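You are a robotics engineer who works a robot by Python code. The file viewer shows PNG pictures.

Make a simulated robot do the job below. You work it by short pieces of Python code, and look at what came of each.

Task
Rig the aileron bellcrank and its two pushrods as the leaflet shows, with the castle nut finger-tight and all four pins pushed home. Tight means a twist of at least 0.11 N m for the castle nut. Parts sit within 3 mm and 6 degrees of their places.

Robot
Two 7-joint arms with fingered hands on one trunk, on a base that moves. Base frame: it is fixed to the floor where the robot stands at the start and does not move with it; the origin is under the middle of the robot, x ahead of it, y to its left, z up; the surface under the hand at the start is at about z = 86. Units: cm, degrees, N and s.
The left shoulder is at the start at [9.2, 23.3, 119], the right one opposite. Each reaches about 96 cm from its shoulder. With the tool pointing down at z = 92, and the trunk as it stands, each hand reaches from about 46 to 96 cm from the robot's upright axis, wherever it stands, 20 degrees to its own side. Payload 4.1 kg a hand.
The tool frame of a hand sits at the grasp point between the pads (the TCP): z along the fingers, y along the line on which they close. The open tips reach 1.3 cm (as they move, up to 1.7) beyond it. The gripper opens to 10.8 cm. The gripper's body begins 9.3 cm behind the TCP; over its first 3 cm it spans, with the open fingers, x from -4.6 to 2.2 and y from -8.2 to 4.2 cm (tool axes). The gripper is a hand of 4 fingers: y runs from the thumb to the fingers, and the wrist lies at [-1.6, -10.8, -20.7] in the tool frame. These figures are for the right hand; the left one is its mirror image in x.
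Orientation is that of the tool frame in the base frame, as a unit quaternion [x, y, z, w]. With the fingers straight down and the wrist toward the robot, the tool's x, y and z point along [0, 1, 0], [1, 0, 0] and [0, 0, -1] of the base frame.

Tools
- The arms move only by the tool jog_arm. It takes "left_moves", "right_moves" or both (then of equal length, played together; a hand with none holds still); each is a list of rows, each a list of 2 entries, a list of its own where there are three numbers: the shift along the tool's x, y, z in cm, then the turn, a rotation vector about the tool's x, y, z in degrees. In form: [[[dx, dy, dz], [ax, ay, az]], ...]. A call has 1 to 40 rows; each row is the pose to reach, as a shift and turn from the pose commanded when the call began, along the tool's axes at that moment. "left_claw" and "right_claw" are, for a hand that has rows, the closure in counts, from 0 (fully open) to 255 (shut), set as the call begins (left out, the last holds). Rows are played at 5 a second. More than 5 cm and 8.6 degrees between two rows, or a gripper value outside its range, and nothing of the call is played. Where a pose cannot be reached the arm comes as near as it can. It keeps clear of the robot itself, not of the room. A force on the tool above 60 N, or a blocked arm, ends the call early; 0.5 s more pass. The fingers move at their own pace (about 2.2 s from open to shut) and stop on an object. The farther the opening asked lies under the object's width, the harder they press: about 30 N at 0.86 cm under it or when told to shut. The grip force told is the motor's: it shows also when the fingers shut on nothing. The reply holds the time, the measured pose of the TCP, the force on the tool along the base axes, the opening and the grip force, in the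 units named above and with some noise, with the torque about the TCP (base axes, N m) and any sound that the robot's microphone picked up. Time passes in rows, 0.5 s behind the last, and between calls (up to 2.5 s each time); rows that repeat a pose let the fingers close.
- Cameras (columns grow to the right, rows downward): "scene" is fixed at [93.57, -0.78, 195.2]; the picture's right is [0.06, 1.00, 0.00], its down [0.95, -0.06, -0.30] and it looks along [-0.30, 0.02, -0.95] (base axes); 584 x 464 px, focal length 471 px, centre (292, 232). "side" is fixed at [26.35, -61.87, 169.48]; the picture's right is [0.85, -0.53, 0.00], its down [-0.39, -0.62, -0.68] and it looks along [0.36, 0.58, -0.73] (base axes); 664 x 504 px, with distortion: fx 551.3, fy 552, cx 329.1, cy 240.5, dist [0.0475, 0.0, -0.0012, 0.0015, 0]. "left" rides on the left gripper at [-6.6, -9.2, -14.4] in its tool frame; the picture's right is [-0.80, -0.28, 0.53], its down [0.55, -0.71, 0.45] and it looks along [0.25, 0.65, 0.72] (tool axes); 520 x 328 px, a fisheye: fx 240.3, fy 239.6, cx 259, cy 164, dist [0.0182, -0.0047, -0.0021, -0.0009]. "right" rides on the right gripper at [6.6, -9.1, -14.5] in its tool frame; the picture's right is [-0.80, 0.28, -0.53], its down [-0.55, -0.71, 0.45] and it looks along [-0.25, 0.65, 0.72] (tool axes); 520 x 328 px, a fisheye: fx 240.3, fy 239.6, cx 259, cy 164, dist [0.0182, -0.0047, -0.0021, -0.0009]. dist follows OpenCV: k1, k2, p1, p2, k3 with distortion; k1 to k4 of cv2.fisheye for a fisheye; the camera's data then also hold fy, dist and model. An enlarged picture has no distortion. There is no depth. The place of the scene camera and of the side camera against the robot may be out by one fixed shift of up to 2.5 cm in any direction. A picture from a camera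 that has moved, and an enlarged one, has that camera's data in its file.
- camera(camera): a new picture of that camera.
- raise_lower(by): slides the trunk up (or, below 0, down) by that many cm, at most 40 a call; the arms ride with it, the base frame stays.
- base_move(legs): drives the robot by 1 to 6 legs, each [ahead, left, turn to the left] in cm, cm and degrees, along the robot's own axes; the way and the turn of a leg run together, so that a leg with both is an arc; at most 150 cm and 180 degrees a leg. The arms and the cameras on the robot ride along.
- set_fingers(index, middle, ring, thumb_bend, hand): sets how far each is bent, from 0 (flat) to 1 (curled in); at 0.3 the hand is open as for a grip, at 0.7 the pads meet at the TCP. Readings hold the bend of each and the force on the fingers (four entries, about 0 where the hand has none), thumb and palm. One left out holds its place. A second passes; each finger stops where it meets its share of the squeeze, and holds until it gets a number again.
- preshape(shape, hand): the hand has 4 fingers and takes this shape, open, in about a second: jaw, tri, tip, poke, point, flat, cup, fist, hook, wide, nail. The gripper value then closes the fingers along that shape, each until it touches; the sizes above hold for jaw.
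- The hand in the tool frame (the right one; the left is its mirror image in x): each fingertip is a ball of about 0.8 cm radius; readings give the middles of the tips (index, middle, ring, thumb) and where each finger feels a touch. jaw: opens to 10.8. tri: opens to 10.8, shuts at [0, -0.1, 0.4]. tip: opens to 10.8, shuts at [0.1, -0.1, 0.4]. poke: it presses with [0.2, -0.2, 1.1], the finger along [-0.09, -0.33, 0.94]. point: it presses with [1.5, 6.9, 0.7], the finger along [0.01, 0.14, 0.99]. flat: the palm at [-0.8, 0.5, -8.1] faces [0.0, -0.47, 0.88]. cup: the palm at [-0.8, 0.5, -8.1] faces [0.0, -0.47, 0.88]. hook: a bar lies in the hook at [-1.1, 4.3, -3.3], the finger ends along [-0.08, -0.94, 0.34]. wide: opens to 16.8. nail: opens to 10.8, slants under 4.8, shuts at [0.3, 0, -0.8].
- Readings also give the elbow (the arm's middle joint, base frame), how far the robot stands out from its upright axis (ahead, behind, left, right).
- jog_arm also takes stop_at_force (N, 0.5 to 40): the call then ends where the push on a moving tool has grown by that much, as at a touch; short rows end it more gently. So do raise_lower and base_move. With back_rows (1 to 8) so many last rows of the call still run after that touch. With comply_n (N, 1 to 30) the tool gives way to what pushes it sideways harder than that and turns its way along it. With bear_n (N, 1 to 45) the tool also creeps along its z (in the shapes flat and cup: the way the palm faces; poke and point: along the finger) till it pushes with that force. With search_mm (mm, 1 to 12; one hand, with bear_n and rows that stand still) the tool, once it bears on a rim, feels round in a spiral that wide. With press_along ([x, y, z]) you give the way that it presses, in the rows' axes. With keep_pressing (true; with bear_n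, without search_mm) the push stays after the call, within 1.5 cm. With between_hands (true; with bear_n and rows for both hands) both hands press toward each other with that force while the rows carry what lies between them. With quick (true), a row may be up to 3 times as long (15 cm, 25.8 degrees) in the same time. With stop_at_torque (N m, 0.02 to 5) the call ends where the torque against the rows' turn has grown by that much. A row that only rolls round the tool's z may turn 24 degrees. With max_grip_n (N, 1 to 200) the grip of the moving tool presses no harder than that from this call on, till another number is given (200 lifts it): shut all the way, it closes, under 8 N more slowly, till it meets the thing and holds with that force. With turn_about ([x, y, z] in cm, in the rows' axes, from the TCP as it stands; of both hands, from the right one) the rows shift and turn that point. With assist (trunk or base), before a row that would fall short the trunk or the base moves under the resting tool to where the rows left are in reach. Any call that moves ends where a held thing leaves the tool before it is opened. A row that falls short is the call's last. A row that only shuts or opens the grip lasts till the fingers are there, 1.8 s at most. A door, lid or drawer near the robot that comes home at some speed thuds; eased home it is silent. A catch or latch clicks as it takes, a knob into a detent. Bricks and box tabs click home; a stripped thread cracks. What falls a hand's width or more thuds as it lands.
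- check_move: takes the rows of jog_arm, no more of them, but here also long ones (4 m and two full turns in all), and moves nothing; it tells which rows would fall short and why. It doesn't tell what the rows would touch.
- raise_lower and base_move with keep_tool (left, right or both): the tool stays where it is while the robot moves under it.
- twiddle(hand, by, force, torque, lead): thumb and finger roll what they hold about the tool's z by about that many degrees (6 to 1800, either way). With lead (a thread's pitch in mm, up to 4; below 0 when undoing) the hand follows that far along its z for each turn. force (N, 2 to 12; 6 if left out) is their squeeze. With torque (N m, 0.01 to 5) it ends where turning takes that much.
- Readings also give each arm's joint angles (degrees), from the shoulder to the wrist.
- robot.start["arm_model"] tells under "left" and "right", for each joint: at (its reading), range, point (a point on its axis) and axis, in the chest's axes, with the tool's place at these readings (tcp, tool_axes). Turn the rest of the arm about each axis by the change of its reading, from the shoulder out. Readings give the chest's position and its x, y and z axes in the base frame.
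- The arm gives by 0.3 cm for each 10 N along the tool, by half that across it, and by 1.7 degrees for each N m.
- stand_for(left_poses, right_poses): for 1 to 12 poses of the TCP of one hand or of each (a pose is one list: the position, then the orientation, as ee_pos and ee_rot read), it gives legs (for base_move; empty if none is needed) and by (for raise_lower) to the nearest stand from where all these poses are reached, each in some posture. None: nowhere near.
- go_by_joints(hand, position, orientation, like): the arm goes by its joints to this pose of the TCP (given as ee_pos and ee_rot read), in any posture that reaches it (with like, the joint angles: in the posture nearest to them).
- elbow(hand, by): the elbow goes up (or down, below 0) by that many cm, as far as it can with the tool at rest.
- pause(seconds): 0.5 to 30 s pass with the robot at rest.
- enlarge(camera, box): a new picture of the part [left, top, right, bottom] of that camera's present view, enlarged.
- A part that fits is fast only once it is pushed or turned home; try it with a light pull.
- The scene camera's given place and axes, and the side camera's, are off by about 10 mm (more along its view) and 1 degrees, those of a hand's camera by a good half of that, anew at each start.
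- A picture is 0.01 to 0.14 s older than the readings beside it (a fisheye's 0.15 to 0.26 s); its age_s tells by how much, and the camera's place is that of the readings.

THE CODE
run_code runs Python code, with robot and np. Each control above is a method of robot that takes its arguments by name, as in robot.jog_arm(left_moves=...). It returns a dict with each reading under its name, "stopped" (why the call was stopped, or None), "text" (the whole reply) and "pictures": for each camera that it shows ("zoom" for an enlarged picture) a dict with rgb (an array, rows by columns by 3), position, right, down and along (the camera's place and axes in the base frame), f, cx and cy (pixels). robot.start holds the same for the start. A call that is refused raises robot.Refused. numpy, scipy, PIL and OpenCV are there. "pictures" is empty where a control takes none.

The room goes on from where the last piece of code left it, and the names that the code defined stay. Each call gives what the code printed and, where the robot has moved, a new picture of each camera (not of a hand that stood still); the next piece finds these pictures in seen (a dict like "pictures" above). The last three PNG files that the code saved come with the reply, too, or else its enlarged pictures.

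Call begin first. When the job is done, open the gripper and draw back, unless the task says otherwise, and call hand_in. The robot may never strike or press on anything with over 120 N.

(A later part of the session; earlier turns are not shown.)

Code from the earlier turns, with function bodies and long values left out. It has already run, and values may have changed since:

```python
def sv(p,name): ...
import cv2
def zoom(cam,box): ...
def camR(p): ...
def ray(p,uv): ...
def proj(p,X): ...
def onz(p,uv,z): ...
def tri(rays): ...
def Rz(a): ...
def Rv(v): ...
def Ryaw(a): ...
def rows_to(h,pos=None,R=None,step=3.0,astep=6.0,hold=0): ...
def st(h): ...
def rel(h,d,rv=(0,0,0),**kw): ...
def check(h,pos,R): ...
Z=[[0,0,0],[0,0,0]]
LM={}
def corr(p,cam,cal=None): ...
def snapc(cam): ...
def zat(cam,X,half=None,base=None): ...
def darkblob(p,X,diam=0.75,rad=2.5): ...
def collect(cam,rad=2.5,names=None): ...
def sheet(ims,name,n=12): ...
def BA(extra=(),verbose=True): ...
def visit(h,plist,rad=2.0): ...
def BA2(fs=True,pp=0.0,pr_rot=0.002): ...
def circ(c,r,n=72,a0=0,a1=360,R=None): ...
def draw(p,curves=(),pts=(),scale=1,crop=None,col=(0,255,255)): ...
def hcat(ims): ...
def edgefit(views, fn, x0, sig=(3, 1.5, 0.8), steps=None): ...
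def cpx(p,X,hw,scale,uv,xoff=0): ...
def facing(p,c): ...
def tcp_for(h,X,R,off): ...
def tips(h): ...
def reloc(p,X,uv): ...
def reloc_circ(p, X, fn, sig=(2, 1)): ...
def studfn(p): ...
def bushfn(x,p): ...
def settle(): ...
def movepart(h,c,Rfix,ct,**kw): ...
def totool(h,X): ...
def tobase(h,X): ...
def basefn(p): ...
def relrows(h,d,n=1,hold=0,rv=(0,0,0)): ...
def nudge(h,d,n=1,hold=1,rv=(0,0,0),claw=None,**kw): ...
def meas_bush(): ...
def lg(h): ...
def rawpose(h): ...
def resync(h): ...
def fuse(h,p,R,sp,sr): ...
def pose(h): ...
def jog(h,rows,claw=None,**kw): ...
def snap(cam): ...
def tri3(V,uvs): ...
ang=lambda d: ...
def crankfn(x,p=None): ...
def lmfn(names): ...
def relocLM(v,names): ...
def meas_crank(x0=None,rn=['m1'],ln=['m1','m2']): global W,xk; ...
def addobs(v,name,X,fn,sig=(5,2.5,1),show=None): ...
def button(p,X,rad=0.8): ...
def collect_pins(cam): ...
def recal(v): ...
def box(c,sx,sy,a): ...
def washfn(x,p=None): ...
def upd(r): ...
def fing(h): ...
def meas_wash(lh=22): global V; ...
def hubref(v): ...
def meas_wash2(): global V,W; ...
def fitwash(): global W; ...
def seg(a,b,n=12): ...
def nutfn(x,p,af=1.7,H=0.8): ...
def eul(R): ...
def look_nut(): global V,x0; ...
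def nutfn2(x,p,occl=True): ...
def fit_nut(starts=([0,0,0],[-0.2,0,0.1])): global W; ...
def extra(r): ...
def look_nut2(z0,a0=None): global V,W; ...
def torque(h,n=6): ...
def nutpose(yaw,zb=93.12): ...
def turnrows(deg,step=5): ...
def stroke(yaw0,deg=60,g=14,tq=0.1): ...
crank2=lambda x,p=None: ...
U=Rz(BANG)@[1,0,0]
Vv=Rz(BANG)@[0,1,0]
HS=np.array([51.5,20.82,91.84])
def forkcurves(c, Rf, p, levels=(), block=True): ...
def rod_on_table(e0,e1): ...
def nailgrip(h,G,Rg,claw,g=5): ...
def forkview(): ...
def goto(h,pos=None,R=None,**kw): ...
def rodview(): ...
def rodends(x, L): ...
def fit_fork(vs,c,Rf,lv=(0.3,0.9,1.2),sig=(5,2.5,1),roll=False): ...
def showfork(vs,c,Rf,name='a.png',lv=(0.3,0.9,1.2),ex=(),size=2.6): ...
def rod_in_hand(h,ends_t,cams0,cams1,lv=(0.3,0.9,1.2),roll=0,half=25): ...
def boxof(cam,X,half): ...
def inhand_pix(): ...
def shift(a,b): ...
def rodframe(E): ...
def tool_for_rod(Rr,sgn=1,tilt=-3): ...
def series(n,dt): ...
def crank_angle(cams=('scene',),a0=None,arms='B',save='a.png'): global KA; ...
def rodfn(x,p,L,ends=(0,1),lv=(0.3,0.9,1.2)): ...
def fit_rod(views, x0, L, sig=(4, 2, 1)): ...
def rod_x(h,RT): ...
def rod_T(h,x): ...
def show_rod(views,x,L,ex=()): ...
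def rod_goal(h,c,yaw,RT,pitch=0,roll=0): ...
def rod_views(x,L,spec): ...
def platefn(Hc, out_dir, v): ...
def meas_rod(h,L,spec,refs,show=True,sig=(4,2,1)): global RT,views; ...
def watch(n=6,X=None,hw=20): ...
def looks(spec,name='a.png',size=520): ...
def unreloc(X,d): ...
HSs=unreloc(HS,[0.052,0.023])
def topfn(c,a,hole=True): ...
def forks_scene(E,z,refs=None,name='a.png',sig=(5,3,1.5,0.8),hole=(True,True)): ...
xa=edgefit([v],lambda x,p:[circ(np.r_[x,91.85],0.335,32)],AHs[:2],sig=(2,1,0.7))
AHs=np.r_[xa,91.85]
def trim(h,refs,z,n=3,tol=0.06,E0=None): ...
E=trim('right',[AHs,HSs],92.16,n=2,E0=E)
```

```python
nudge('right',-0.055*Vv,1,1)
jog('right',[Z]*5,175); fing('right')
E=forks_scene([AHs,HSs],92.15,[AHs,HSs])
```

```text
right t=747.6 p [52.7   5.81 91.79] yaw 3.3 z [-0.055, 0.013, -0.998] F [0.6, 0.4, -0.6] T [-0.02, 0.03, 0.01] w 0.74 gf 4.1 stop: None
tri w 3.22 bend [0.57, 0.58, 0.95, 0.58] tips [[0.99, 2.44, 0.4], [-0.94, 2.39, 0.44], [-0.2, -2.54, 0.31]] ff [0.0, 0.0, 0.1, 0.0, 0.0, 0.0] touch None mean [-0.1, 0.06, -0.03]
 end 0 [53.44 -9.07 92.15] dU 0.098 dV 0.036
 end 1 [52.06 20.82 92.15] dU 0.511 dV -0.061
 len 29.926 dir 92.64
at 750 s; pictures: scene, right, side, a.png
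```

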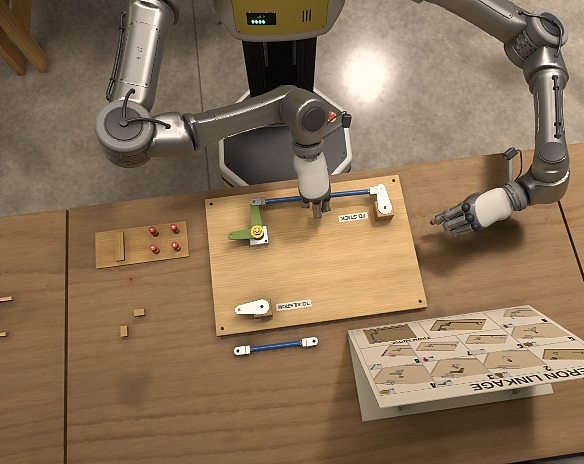

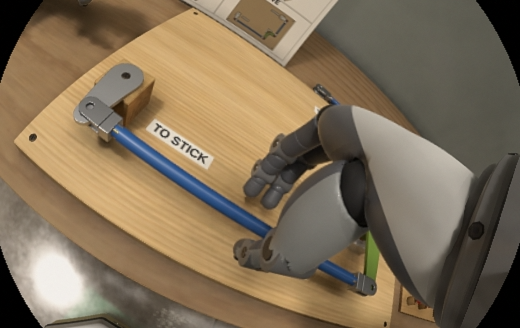

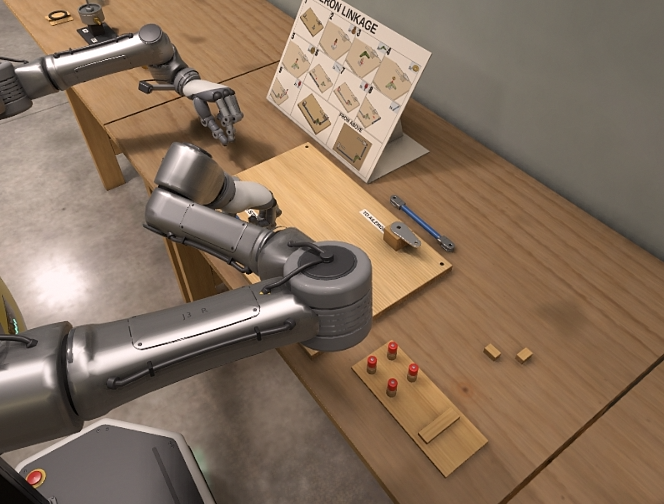

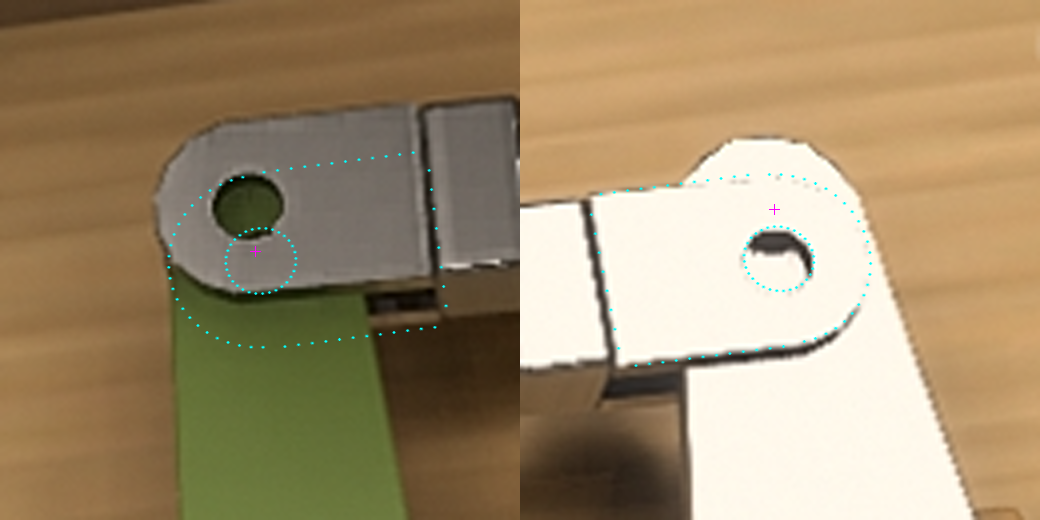

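```python
def escore(v,curves,sg=1.0,_c={}):
    k=(id(v['rgb']),sg)
    if k not in _c:
        if len(_c)>6: _c.clear()
        im=cv2.GaussianBlur(v['rgb'].astype(np.float32),(0,0),sg); _c[k]=(cv2.Sobel(im,-1,1,0)/8,cv2.Sobel(im,-1,0,1)/8,v['rgb'])
    gx,gy,_=_c[k]; tot=0
    for c in curves:
        uv=proj(v,c)-0.5; t=np.gradient(uv,axis=0); t/=np.linalg.norm(t,axis=1)[:,None]+1e-9
        ij=np.clip(np.round(uv).astype(int),0,[gx.shape[1]-1,gx.shape[0]-1]); a=gx[ij[:,1],ij[:,0]]; b=gy[ij[:,1],ij[:,0]]
        tot+=np.sqrt(np.linalg.norm(a*t[:,1:2]-b*t[:,0:1],axis=1)+0.3).sum()
    return tot
def gridfit(v,fn,c0,rng=0.8,step=0.05):
    g=np.arange(-rng,rng+1e-6,step); best=max(((escore(v,fn(c0+[a,b,0]),1.2),a,b) for a in g for b in g))
    c=c0+[best[1],best[2],0]
    x=edgefit([v],lambda x,p:fn(np.r_[x,c0[2]]),c[:2],sig=(1.2,0.8),steps=[.015,.015]); return np.r_[x,c0[2]]
def forks_scene(E,z,refs=None,name='a.png',rng=0.7,ends=(0,1)):
    snap('scene'); a=ang(np.array(E[1])-np.array(E[0])); out=[np.array(e) for e in E]; ims=[]
    for k,(e,a0) in enumerate([(E[0],a+180),(E[1],a)]):
        if k not in ends: continue
        v=zat('scene',np.r_[e[:2],z]); c=out[k]=gridfit(v,lambda c:topfn(c,a0),np.r_[e[:2],z],rng)
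        ims.append(draw(v,topfn(c,a0),pts=[] if refs is None else [np.r_[refs[k][:2],z]],crop=(c,65),scale=4))
        if refs is not None: d=c-refs[k]; print(' end',k,c,'dU %.3f dV %.3f'%(d@U,d@Vv))
    print(' len %.3f dir %.2f'%(np.linalg.norm(out[1]-out[0]),ang(out[1]-out[0]))); sv(hcat(ims),name); return out
E=forks_scene([AHs-0.45*U,HSs+0.5*U],92.15,[AHs,HSs],rng=0.3)
crank_angle(('scene',),arms='B',save='c.png'); print(tips('right'))
```

```text
end 0 [52.87 -9.16 92.15] dU -0.479 dV -0.023
 end 1 [52.08 20.84 92.15] dU 0.532 dV -0.051
 len 30.010 dir 91.50
crank angle [3.21]
[[55.05  6.95 91.27]
 [55.11  5.02 91.2 ]
 [52.46  2.97 97.7 ]
 [50.16  5.47 91.61]]
at 750 s; pictures: a.png, c.png
```

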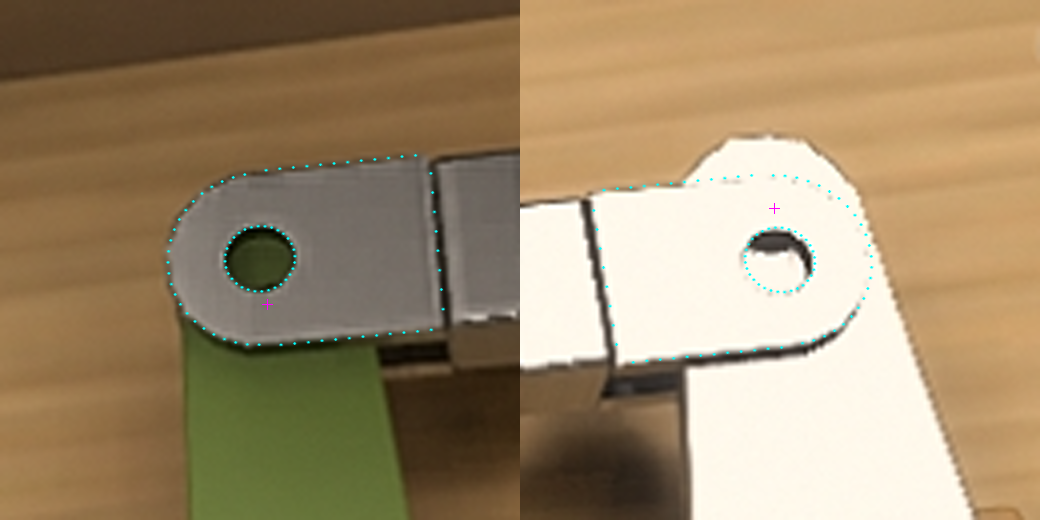

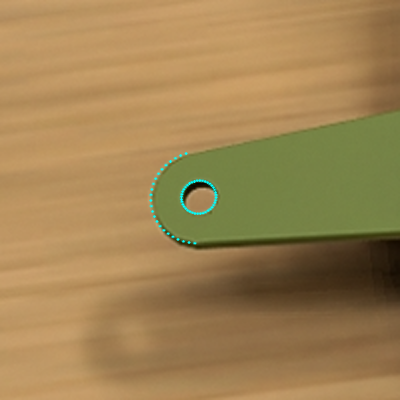

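```python
nudge('right',-9*Vv+np.array([0,0,-0.05]),6,1)
nudge('right',0.75*U,5,1)
E=forks_scene([AHs-0.3*U,HSs+0.5*U],92.15,[AHs,HSs],rng=0.35); fing('right')
```

```text
right t=751.5 p [53.25 -3.24 91.74] yaw 3.3 z [-0.055, 0.015, -0.998] F [0.1, -0.2, -1.1] T [0.03, 0.03, 0.02] w 3.25 gf 0.0 stop: None
right t=753.0 p [54.03 -3.17 91.74] yaw 3.3 z [-0.055, 0.015, -0.998] F [-0.7, 0.3, 0.3] T [0.03, 0.0, 0.02] w 3.25 gf 0.0 stop: None
 end 0 [53.16 -9.15 92.15] dU -0.188 dV -0.031
 end 1 [52.07 20.84 92.15] dU 0.520 dV -0.048
 len 30.011 dir 92.08
tri w 3.25 bend [0.57, 0.58, 0.95, 0.58] tips [[0.99, 2.44, 0.4], [-0.94, 2.39, 0.44], [-0.2, -2.54, 0.31]] ff [0.0, 0.0, 0.0, 0.1, 0.0, 0.0] touch None mean None
at 753 s; pictures: scene, right, side, a.png
```

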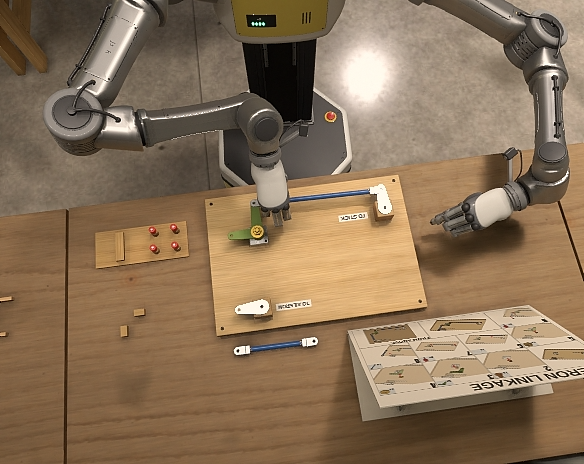

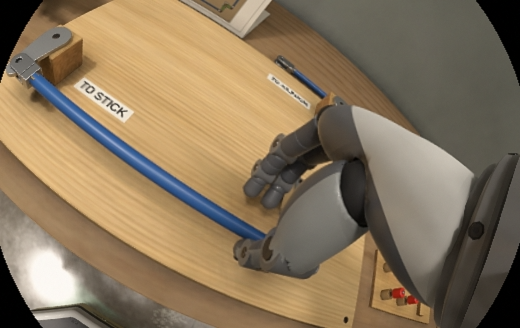

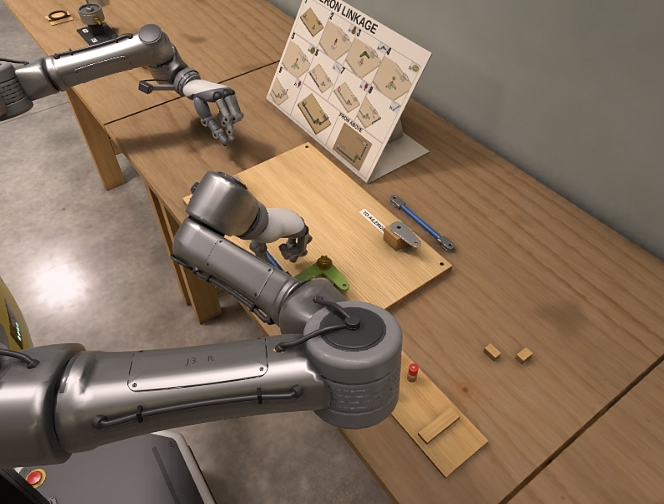

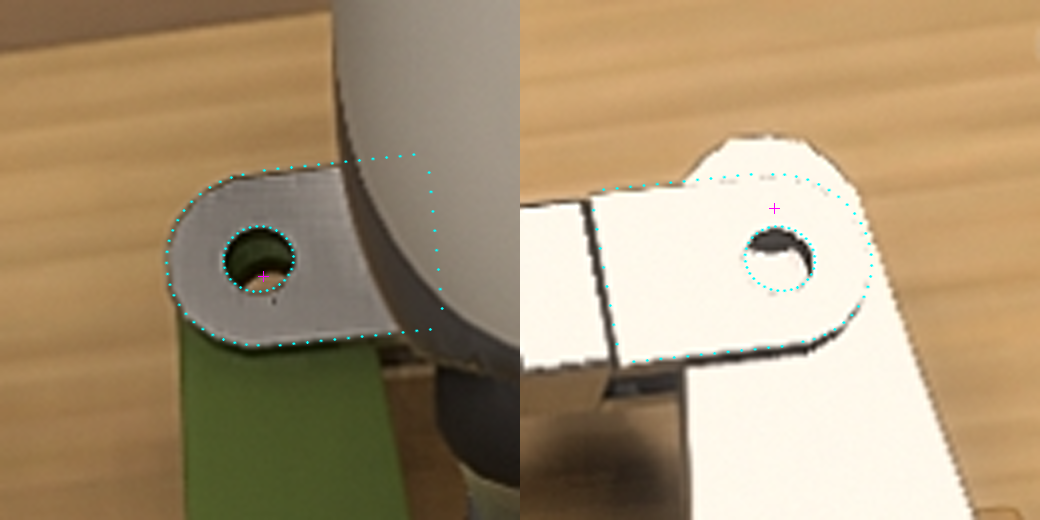

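```python
nudge('right',0.145*U,2,1)
E=forks_scene([AHs,HSs+0.5*U],92.15,[AHs,HSs],rng=0.2,name='b.png')
nudge('right',-0.7*U,2,0)
nudge('right',17.5*Vv+np.array([0,0,0.3]),8,1)
T=tips('right'); print(T)
def gapto(P,E,r=1.4):
    d=(E[1]-E[0])/np.linalg.norm(E[1]-E[0]); n=np.cross(d,[0,0,1]); return (P-E[0])@n,(P-E[0])@d
print([gapto(t,E) for t in T])
```

```text
right t=753.7 p [54.15 -3.16 91.78] yaw 3.2 z [-0.055, 0.015, -0.998] F [-0.4, 0.2, 0.0] T [0.01, -0.01, -0.03] w 3.25 gf 0.0 stop: None
 end 0 [53.2  -9.15 92.15] dU -0.141 dV -0.032
 end 1 [52.06 20.83 92.15] dU 0.513 dV -0.052
 len 30.007 dir 92.18
right t=754.6 p [53.45 -3.2  91.77] yaw 3.2 z [-0.055, 0.015, -0.998] F [0.0, 0.4, -0.4] T [0.01, -0.01, 0.01] w 3.25 gf 0.0 stop: None
right t=756.9 p [52.37 14.26 92.09] yaw 3.2 z [-0.056, 0.013, -0.998] F [0.0, -0.1, 0.1] T [-0.01, -0.03, -0.01] w 3.25 gf 0.0 stop: None
[[54.72 15.39 91.57]
 [54.78 13.46 91.5 ]
 [52.13 11.41 98.  ]
 [49.83 13.92 91.91]]
[(np.float64(2.4500448474837144), np.float64(24.46304234975085)), (np.float64(2.430706199731574), np.float64(22.533316641378267)), (np.float64(-0.28962945067289125), np.float64(20.58872848133762)), (np.float64(-2.4963143260409195), np.float64(23.182891352679626))]
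at 757 s; pictures: scene, right, side, b.png
```

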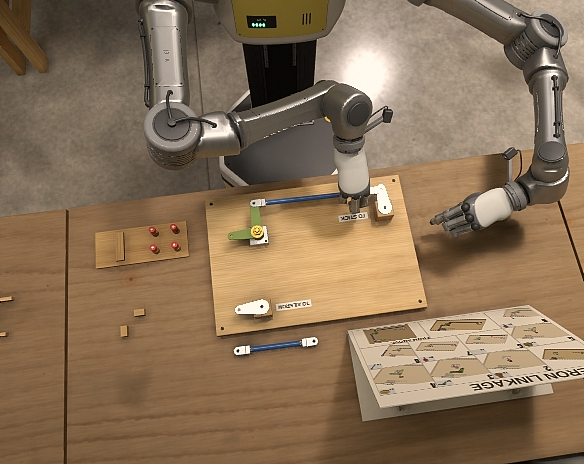

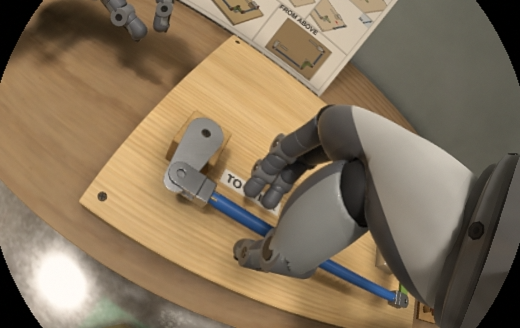

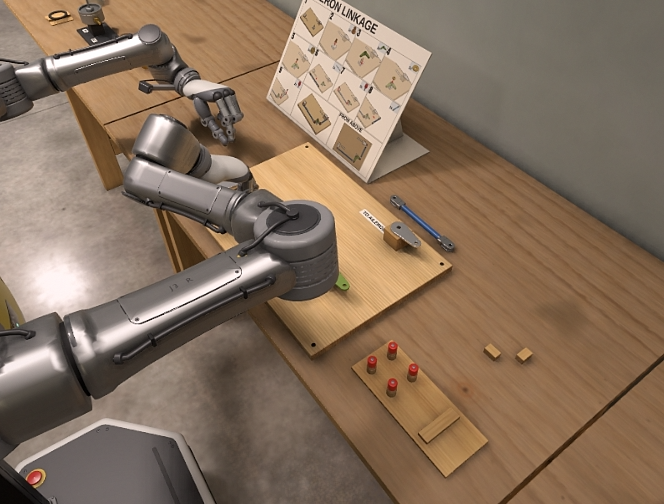

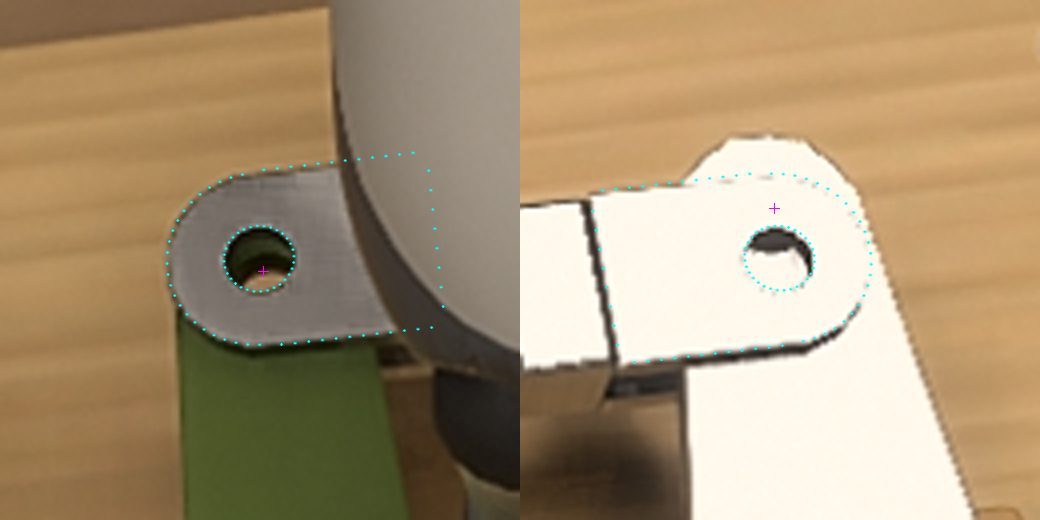

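```python
nudge('right',-1.15*U,6,2)
E=forks_scene([AHs-0.1*U,HSs+0.3*U],92.15,[AHs,HSs],rng=0.3)
looks([('right',HS,25),('left',HS,25)],'b.png');
```

```text
right t=758.5 p [51.22 14.22 92.02] yaw 3.2 z [-0.056, 0.013, -0.998] F [0.2, 0.8, -0.2] T [-0.01, -0.02, -0.01] w 3.25 gf 0.1 stop: None
 end 0 [53.23 -9.14 92.15] dU -0.112 dV -0.026
 end 1 [52.06 20.84 92.15] dU 0.514 dV -0.048
 len 30.004 dir 92.23
at 759 s; pictures: scene, right, side, a.png, b.png
```

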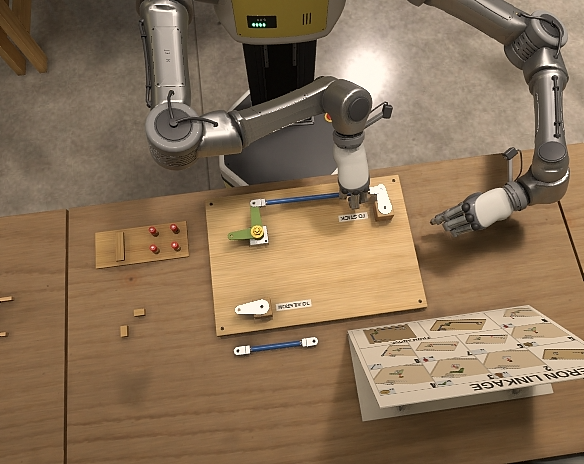

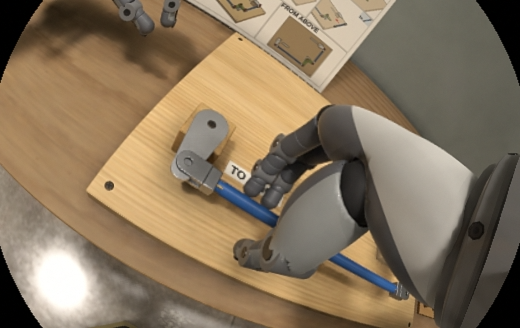

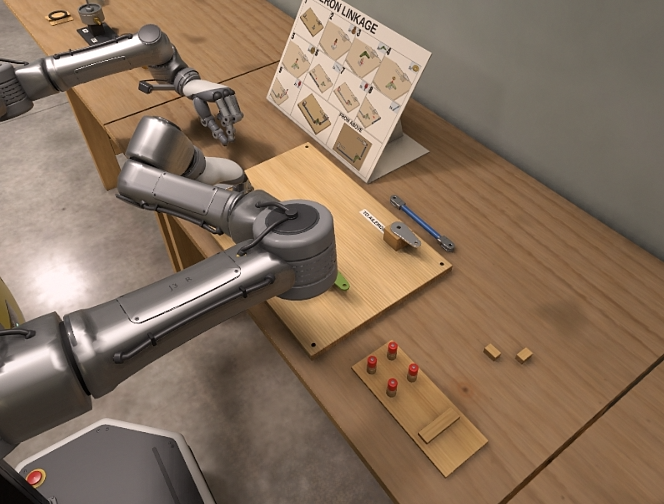

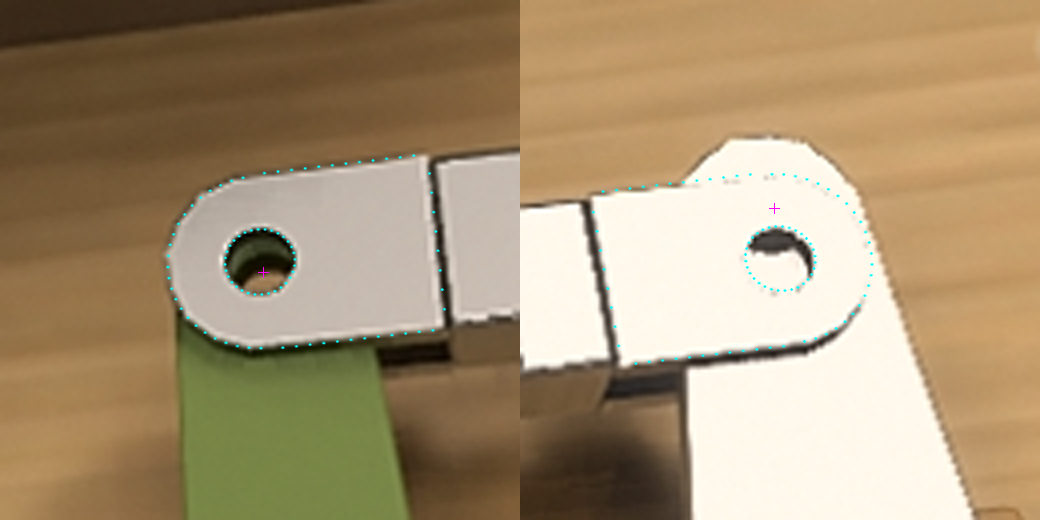

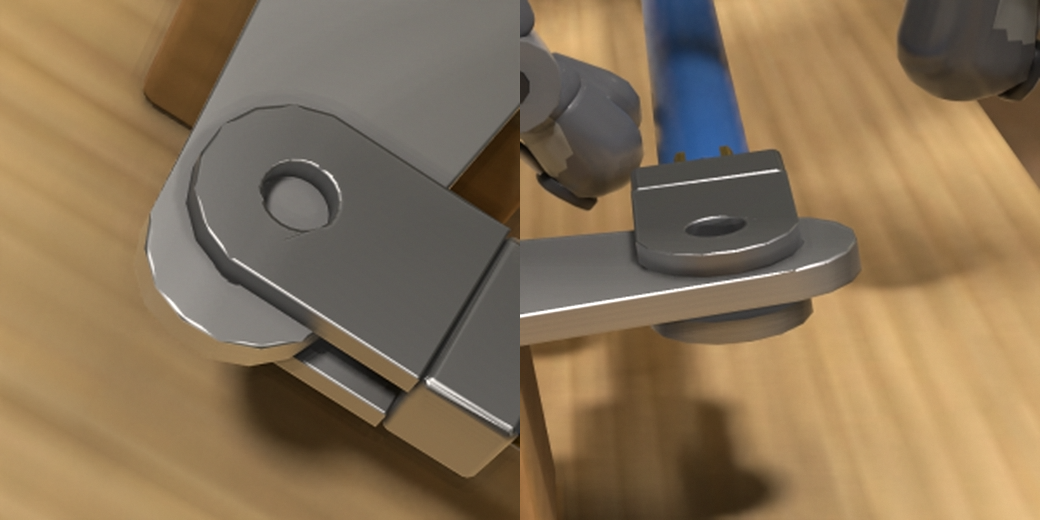

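```python
nudge('right',-0.45*U,3,3)
E=forks_scene([AHs-0.1*U,HSs+0.25*U],92.15,[AHs,HSs],rng=0.3)
looks([('right',HS,25),('left',HS,25)],'b.png');
```

```text
right t=759.8 p [50.79 14.26 92.01] yaw 3.2 z [-0.057, 0.013, -0.998] F [0.4, -1.1, 1.1] T [0.02, -0.01, -0.01] w 3.26 gf 0.0 stop: None
 end 0 [53.23 -9.14 92.15] dU -0.115 dV -0.025
 end 1 [51.78 20.82 92.15] dU 0.228 dV -0.044
 len 30.003 dir 92.77
at 760 s; pictures: scene, right, side, a.png, b.png
```

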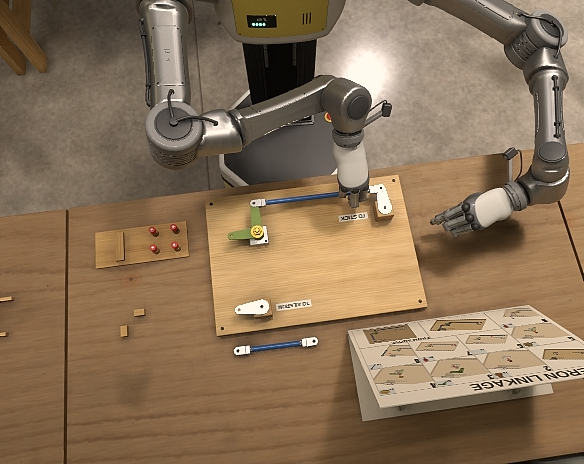

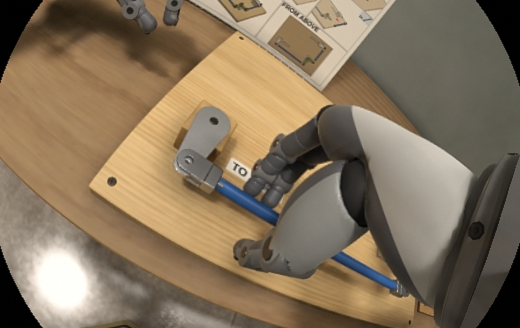

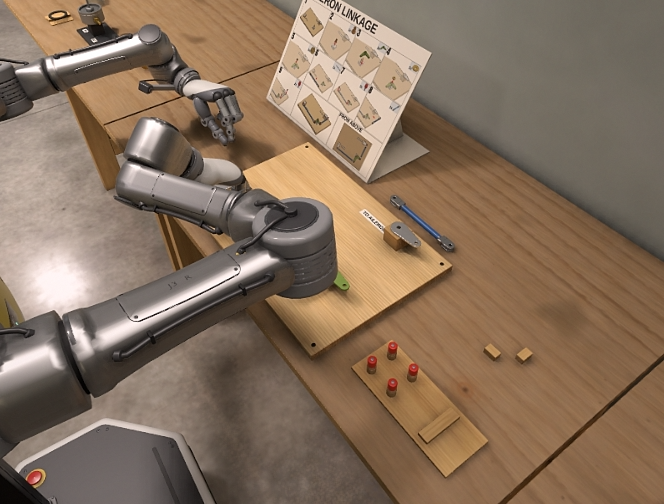

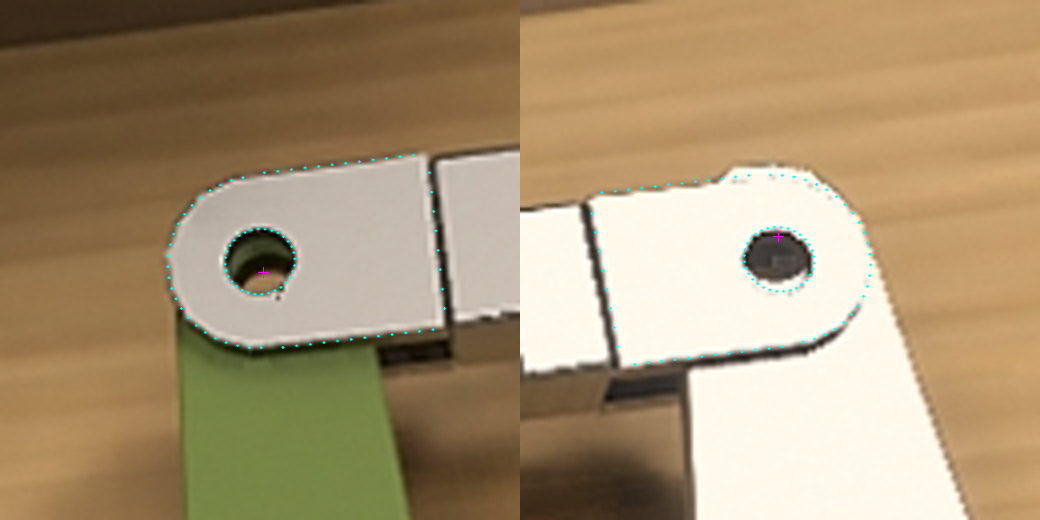

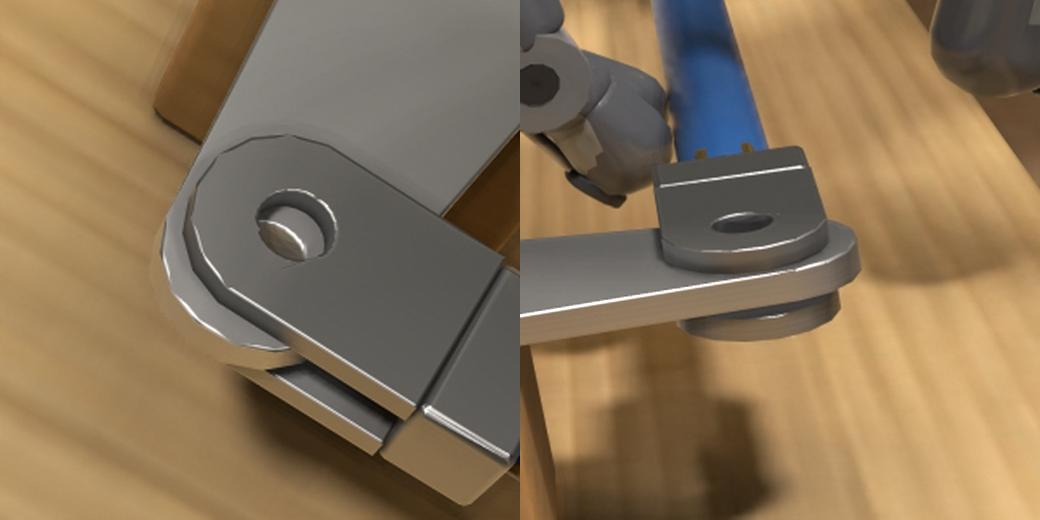

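```python
nudge('right',-0.2*U,2,3)
E=forks_scene([AHs-0.1*U,HSs],92.15,[AHs,HSs],rng=0.25)
looks([('right',HS,25),('left',HS,25)],'b.png');
```

```text
right t=760.9 p [50.61 14.23 92.01] yaw 3.2 z [-0.057, 0.013, -0.998] F [-0.2, 0.0, -0.3] T [-0.04, -0.01, -0.03] w 3.26 gf 0.0 stop: None
 end 0 [53.23 -9.17 92.15] dU -0.118 dV -0.049
 end 1 [51.46 20.77 92.15] dU -0.095 dV -0.074
 len 29.994 dir 93.38
at 761 s; pictures: scene, side, a.png, b.png
```

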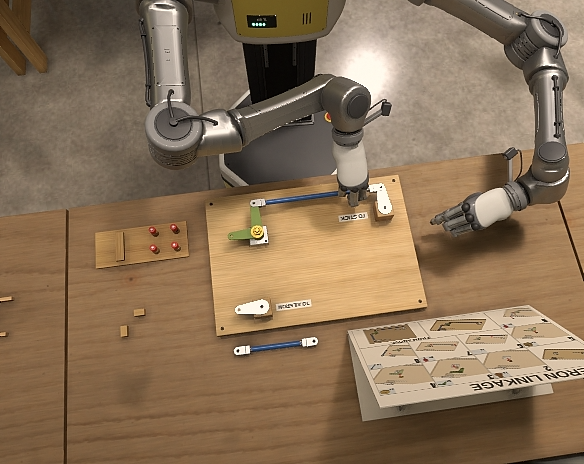

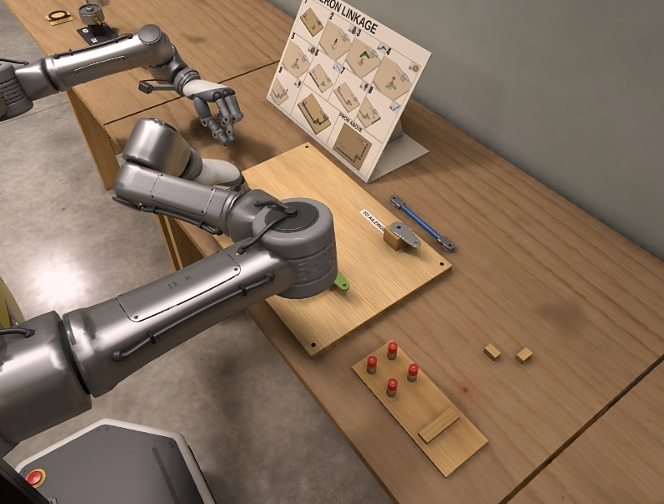

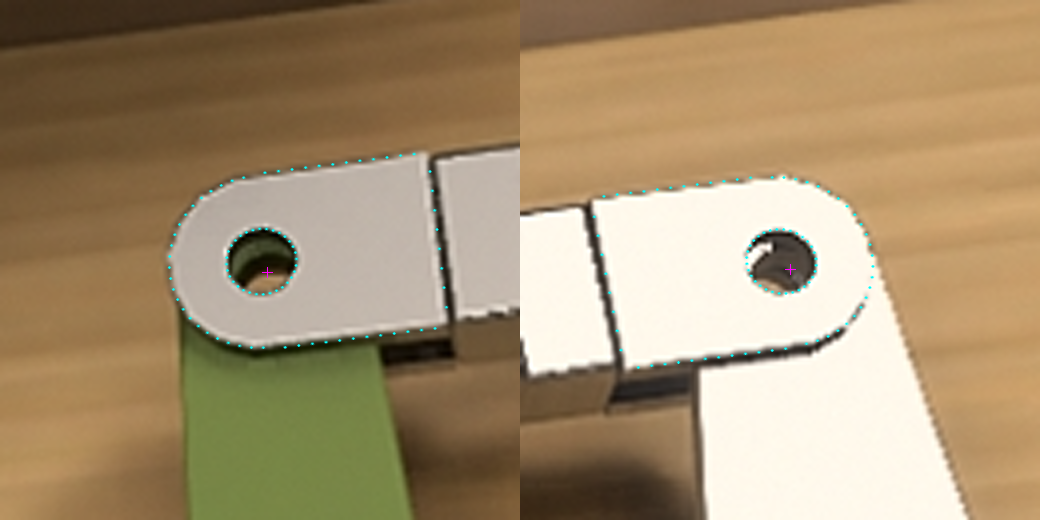

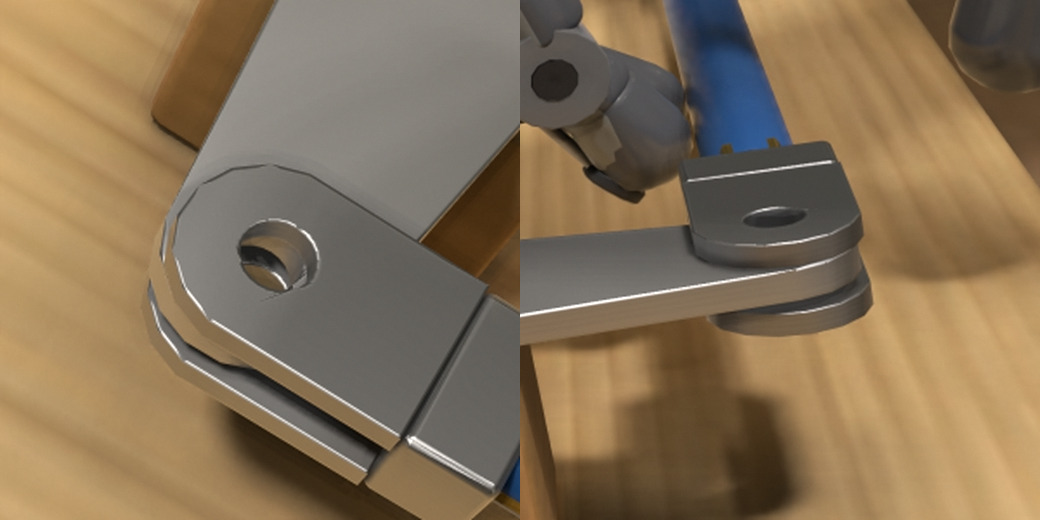

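```python
def thumb_end(k,start=0.98,tol=0.035):
    global E
    p,R=pose('right'); u=(p-AHs)@U
    nudge('right',(start-u)*U+np.array([0,0,91.76-p[2]]),5,3)
    for i in range(6):
        E=forks_scene(E,92.15,[AHs,HSs],rng=0.2,ends=(k,),name='ab'[k]+'.png')
        d=(E[k]-[AHs,HSs][k])@U
        if d>-tol: break
        nudge('right',min(0.06,-d*0.7)*U,1,3)
thumb_end(1)
looks([('right',HS,25),('left',HS,25)],'c.png');
```

```text
right t=762.6 p [52.89 14.35 91.78] yaw 3.3 z [-0.057, 0.013, -0.998] F [0.1, -0.4, -0.8] T [0.03, 0.01, 0.01] w 3.26 gf 0.1 stop: None
 end 1 [51.45 20.77 92.15] dU -0.101 dV -0.078
 len 29.990 dir 93.39
right t=763.5 p [52.95 14.36 91.8 ] yaw 3.2 z [-0.057, 0.013, -0.998] F [-0.1, -0.2, 0.6] T [0.04, 0.05, 0.03] w 3.26 gf 0.1 stop: None
 end 1 [51.45 20.77 92.15] dU -0.098 dV -0.074
 len 29.995 dir 93.39
right t=764.4 p [53.   14.35 91.81] yaw 3.2 z [-0.057, 0.013, -0.998] F [-0.3, -1.5, 0.3] T [0.02, -0.01, 0.01] w 3.26 gf 0.1 stop: None
 end 1 [51.49 20.77 92.15] dU -0.058 dV -0.079
 len 29.989 dir 93.31
right t=765.3 p [53.03 14.34 91.82] yaw 3.2 z [-0.057, 0.013, -0.998] F [-0.8, 0.9, 0.1] T [0.01, 0.02, 0.0] w 3.26 gf 0.0 stop: None
 end 1 [51.5  20.77 92.15] dU -0.054 dV -0.080
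 len 29.989 dir 93.30
right t=766.2 p [53.05 14.34 91.82] yaw 3.2 z [-0.057, 0.013, -0.998] F [-0.3, -0.1, 0.3] T [-0.01, -0.02, 0.0] w 3.26 gf 0.0 stop: None
 end 1 [51.5  20.77 92.15] dU -0.053 dV -0.080
 len 29.988 dir 93.30
right t=767.1 p [53.09 14.34 91.82] yaw 3.2 z [-0.057, 0.013, -0.998] F [-1.0, 1.3, -0.5] T [0.02, 0.0, 0.0] w 3.26 gf 0.0 stop: None
 end 1 [51.62 20.79 92.15] dU 0.071 dV -0.071
 len 29.998 dir 93.07
at 767 s; pictures: scene, right, side, b.png, c.png
```

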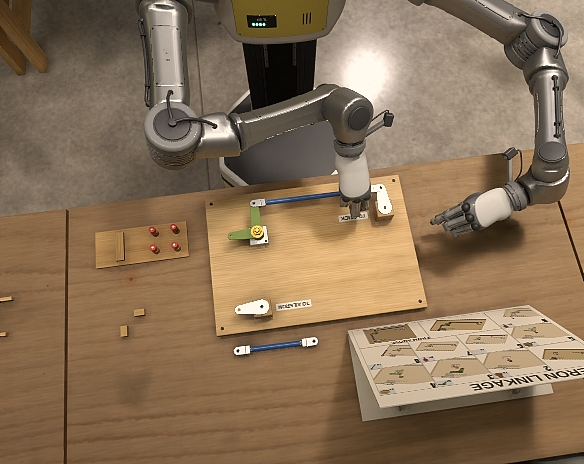

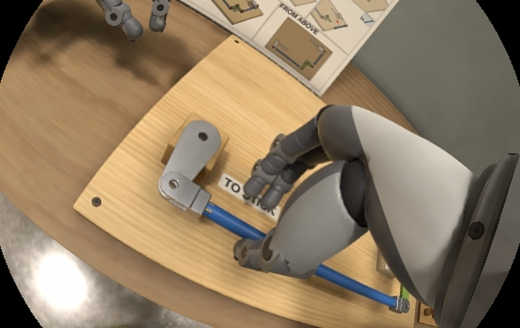

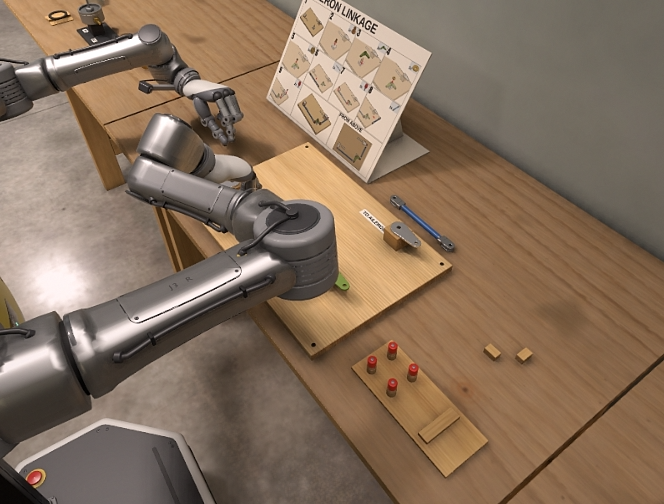

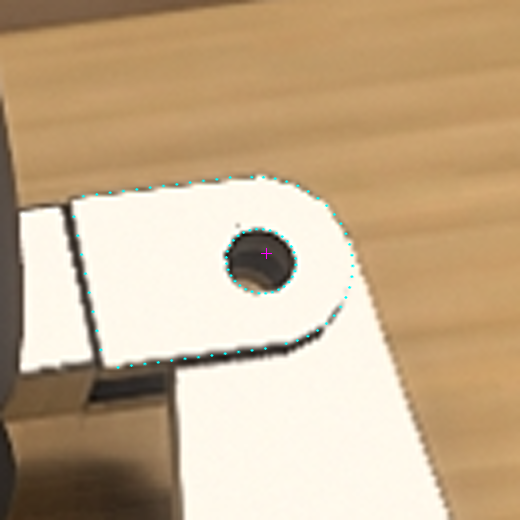

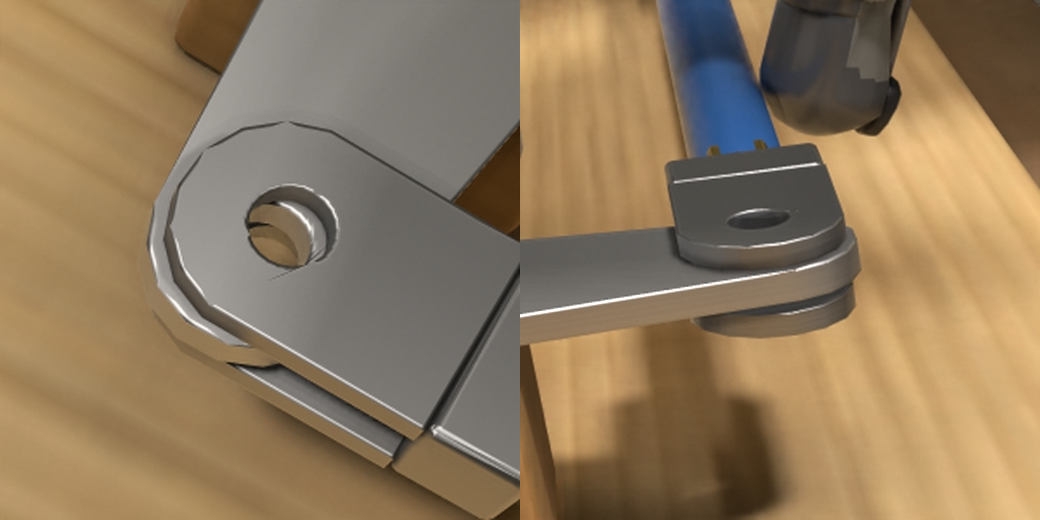

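```python
nudge('right',-1.1*U,3,0)
nudge('right',-17.5*Vv,8,1)
thumb_end(0,start=1.05,tol=0.06)
nudge('right',-1.0*U,3,0)
nudge('right',[0,0,7],4,1)
E=forks_scene(E,92.15,[AHs,HSs],rng=0.2); crank_angle(('scene',),arms='B',save='c.png')
```

```text
right t=768.1 p [52.   14.29 91.82] yaw 3.2 z [-0.057, 0.013, -0.998] F [0.9, 0.1, -0.4] T [-0.01, -0.02, -0.04] w 3.26 gf 0.1 stop: None
right t=770.2 p [53.01 -3.09 91.81] yaw 3.3 z [-0.057, 0.013, -0.998] F [-0.5, 0.4, 0.6] T [-0.04, -0.02, 0.03] w 3.26 gf 0.1 stop: None
right t=771.9 p [54.08 -3.05 91.73] yaw 3.3 z [-0.057, 0.013, -0.998] F [-0.1, 0.0, 0.6] T [0.03, 0.02, 0.04] w 3.26 gf 0.0 stop: None
 end 0 [53.33 -9.17 92.15] dU -0.015 dV -0.054
 len 30.003 dir 93.26
right t=772.9 p [53.09 -3.14 91.74] yaw 3.3 z [-0.057, 0.013, -0.998] F [-0.1, 0.1, 0.0] T [0.0, -0.01, 0.01] w 3.26 gf 0.1 stop: None
right t=774.1 p [53.05 -3.21 98.75] yaw 3.2 z [-0.057, 0.013, -0.998] F [-0.2, 0.3, 0.4] T [0.0, -0.01, -0.01] w 3.26 gf 0.1 stop: None
 end 0 [53.34 -9.17 92.15] dU -0.010 dV -0.058
 end 1 [51.63 20.79 92.15] dU 0.077 dV -0.070
 len 30.007 dir 93.26
crank angle [4.07]
at 774 s; pictures: scene, right, side, a.png, c.png
```

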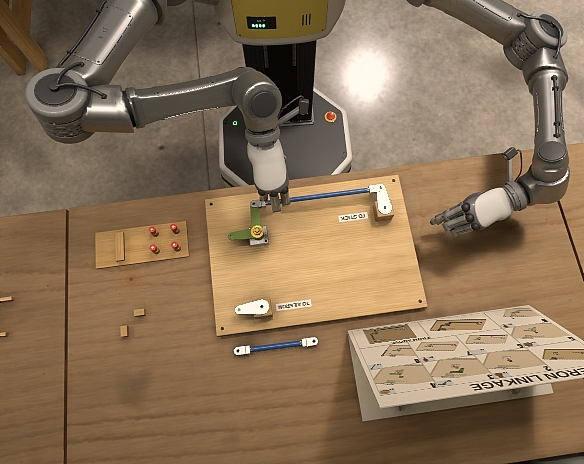

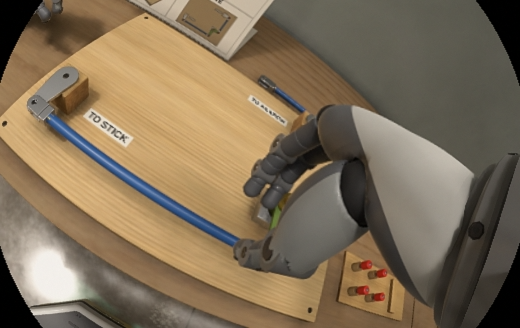

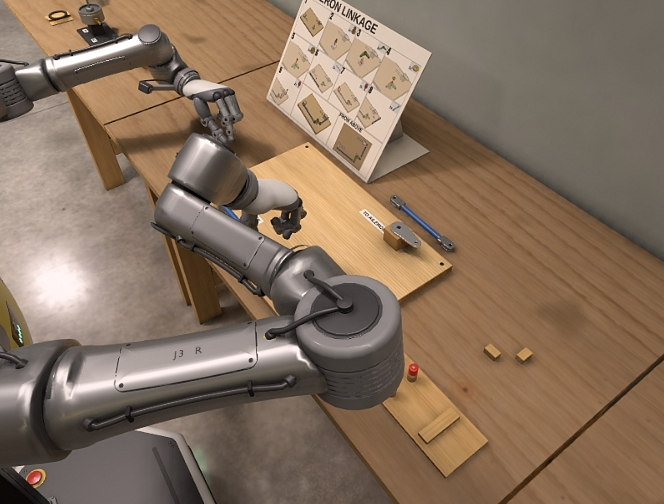

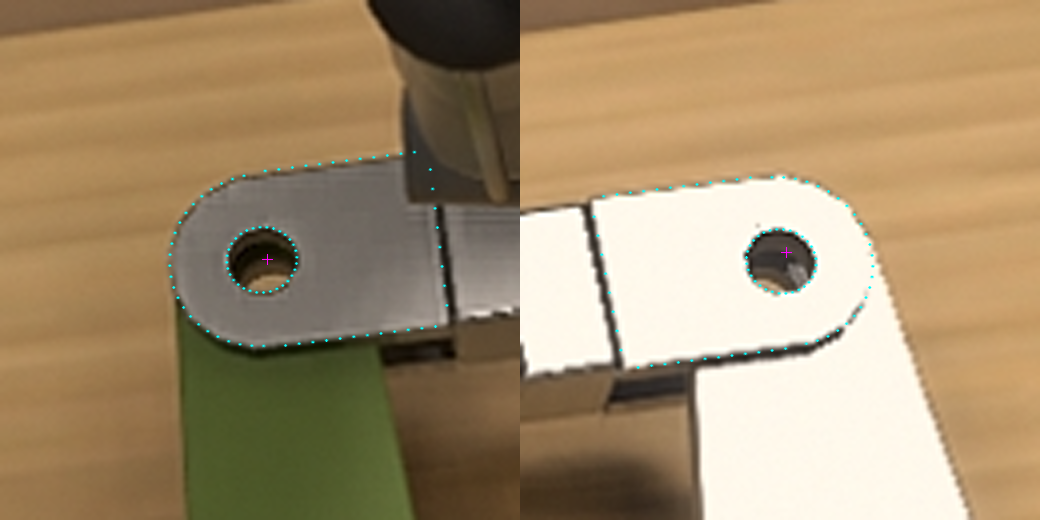

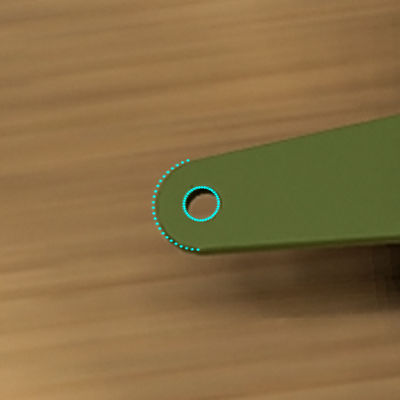

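```python
print({k:np.round(LM[k],2) for k in LM})
goto('right',[57,-33,98],Ryaw(0),step=3,hold=2)
P=[np.array(LM['p%d'%i]) for i in range(4)]
vs=looks([('right',P[0]-[0,0,1.2],22),('right',P[1]-[0,0,1.2],22),('side',P[0]-[0,0,1.2],(22,22))],'a.png')
```

```text
{'cNR': array([ 50.96, -19.75,  87.88]), 'cFR': array([ 80.88, -17.96,  87.85]), 'cFL': array([78.21, 26.95, 87.8 ]), 'cNL': array([48.27, 25.16, 87.81]), 'ailp': array([77.33, -8.67, 91.86]), 'stkp': array([56.51, 21.15, 91.81]), 'm1': array([ 58.81, -10.37,  89.66]), 'm2': array([61.79, -7.  , 89.67]), 'wash': array([ 60.52, -41.95,  87.79]), 'kh': array([ 79.49, -36.56,  88.07]), 'kB': array([ 79.84, -42.55,  87.88]), 'bt': array([58.53, 41.04, 88.42]), 'st': array([60.34, -8.66, 93.71]), 'p0': array([ 56.79, -28.41,  90.18]), 'p1': array([ 61.18, -28.14,  90.17]), 'p2': array([ 57.09, -33.39,  90.2 ]), 'p3': array([ 61.47, -33.13,  90.19])}
right t=777.3 p [ 56.99 -33.02  98.01] yaw 0.0 z [-0.004, 0.001, -1.0] F [0.4, -0.5, 0.1] T [-0.01, 0.02, 0.04] w 3.26 gf 0.0 stop: None
at 777 s; pictures: scene, right, side, a.png
```

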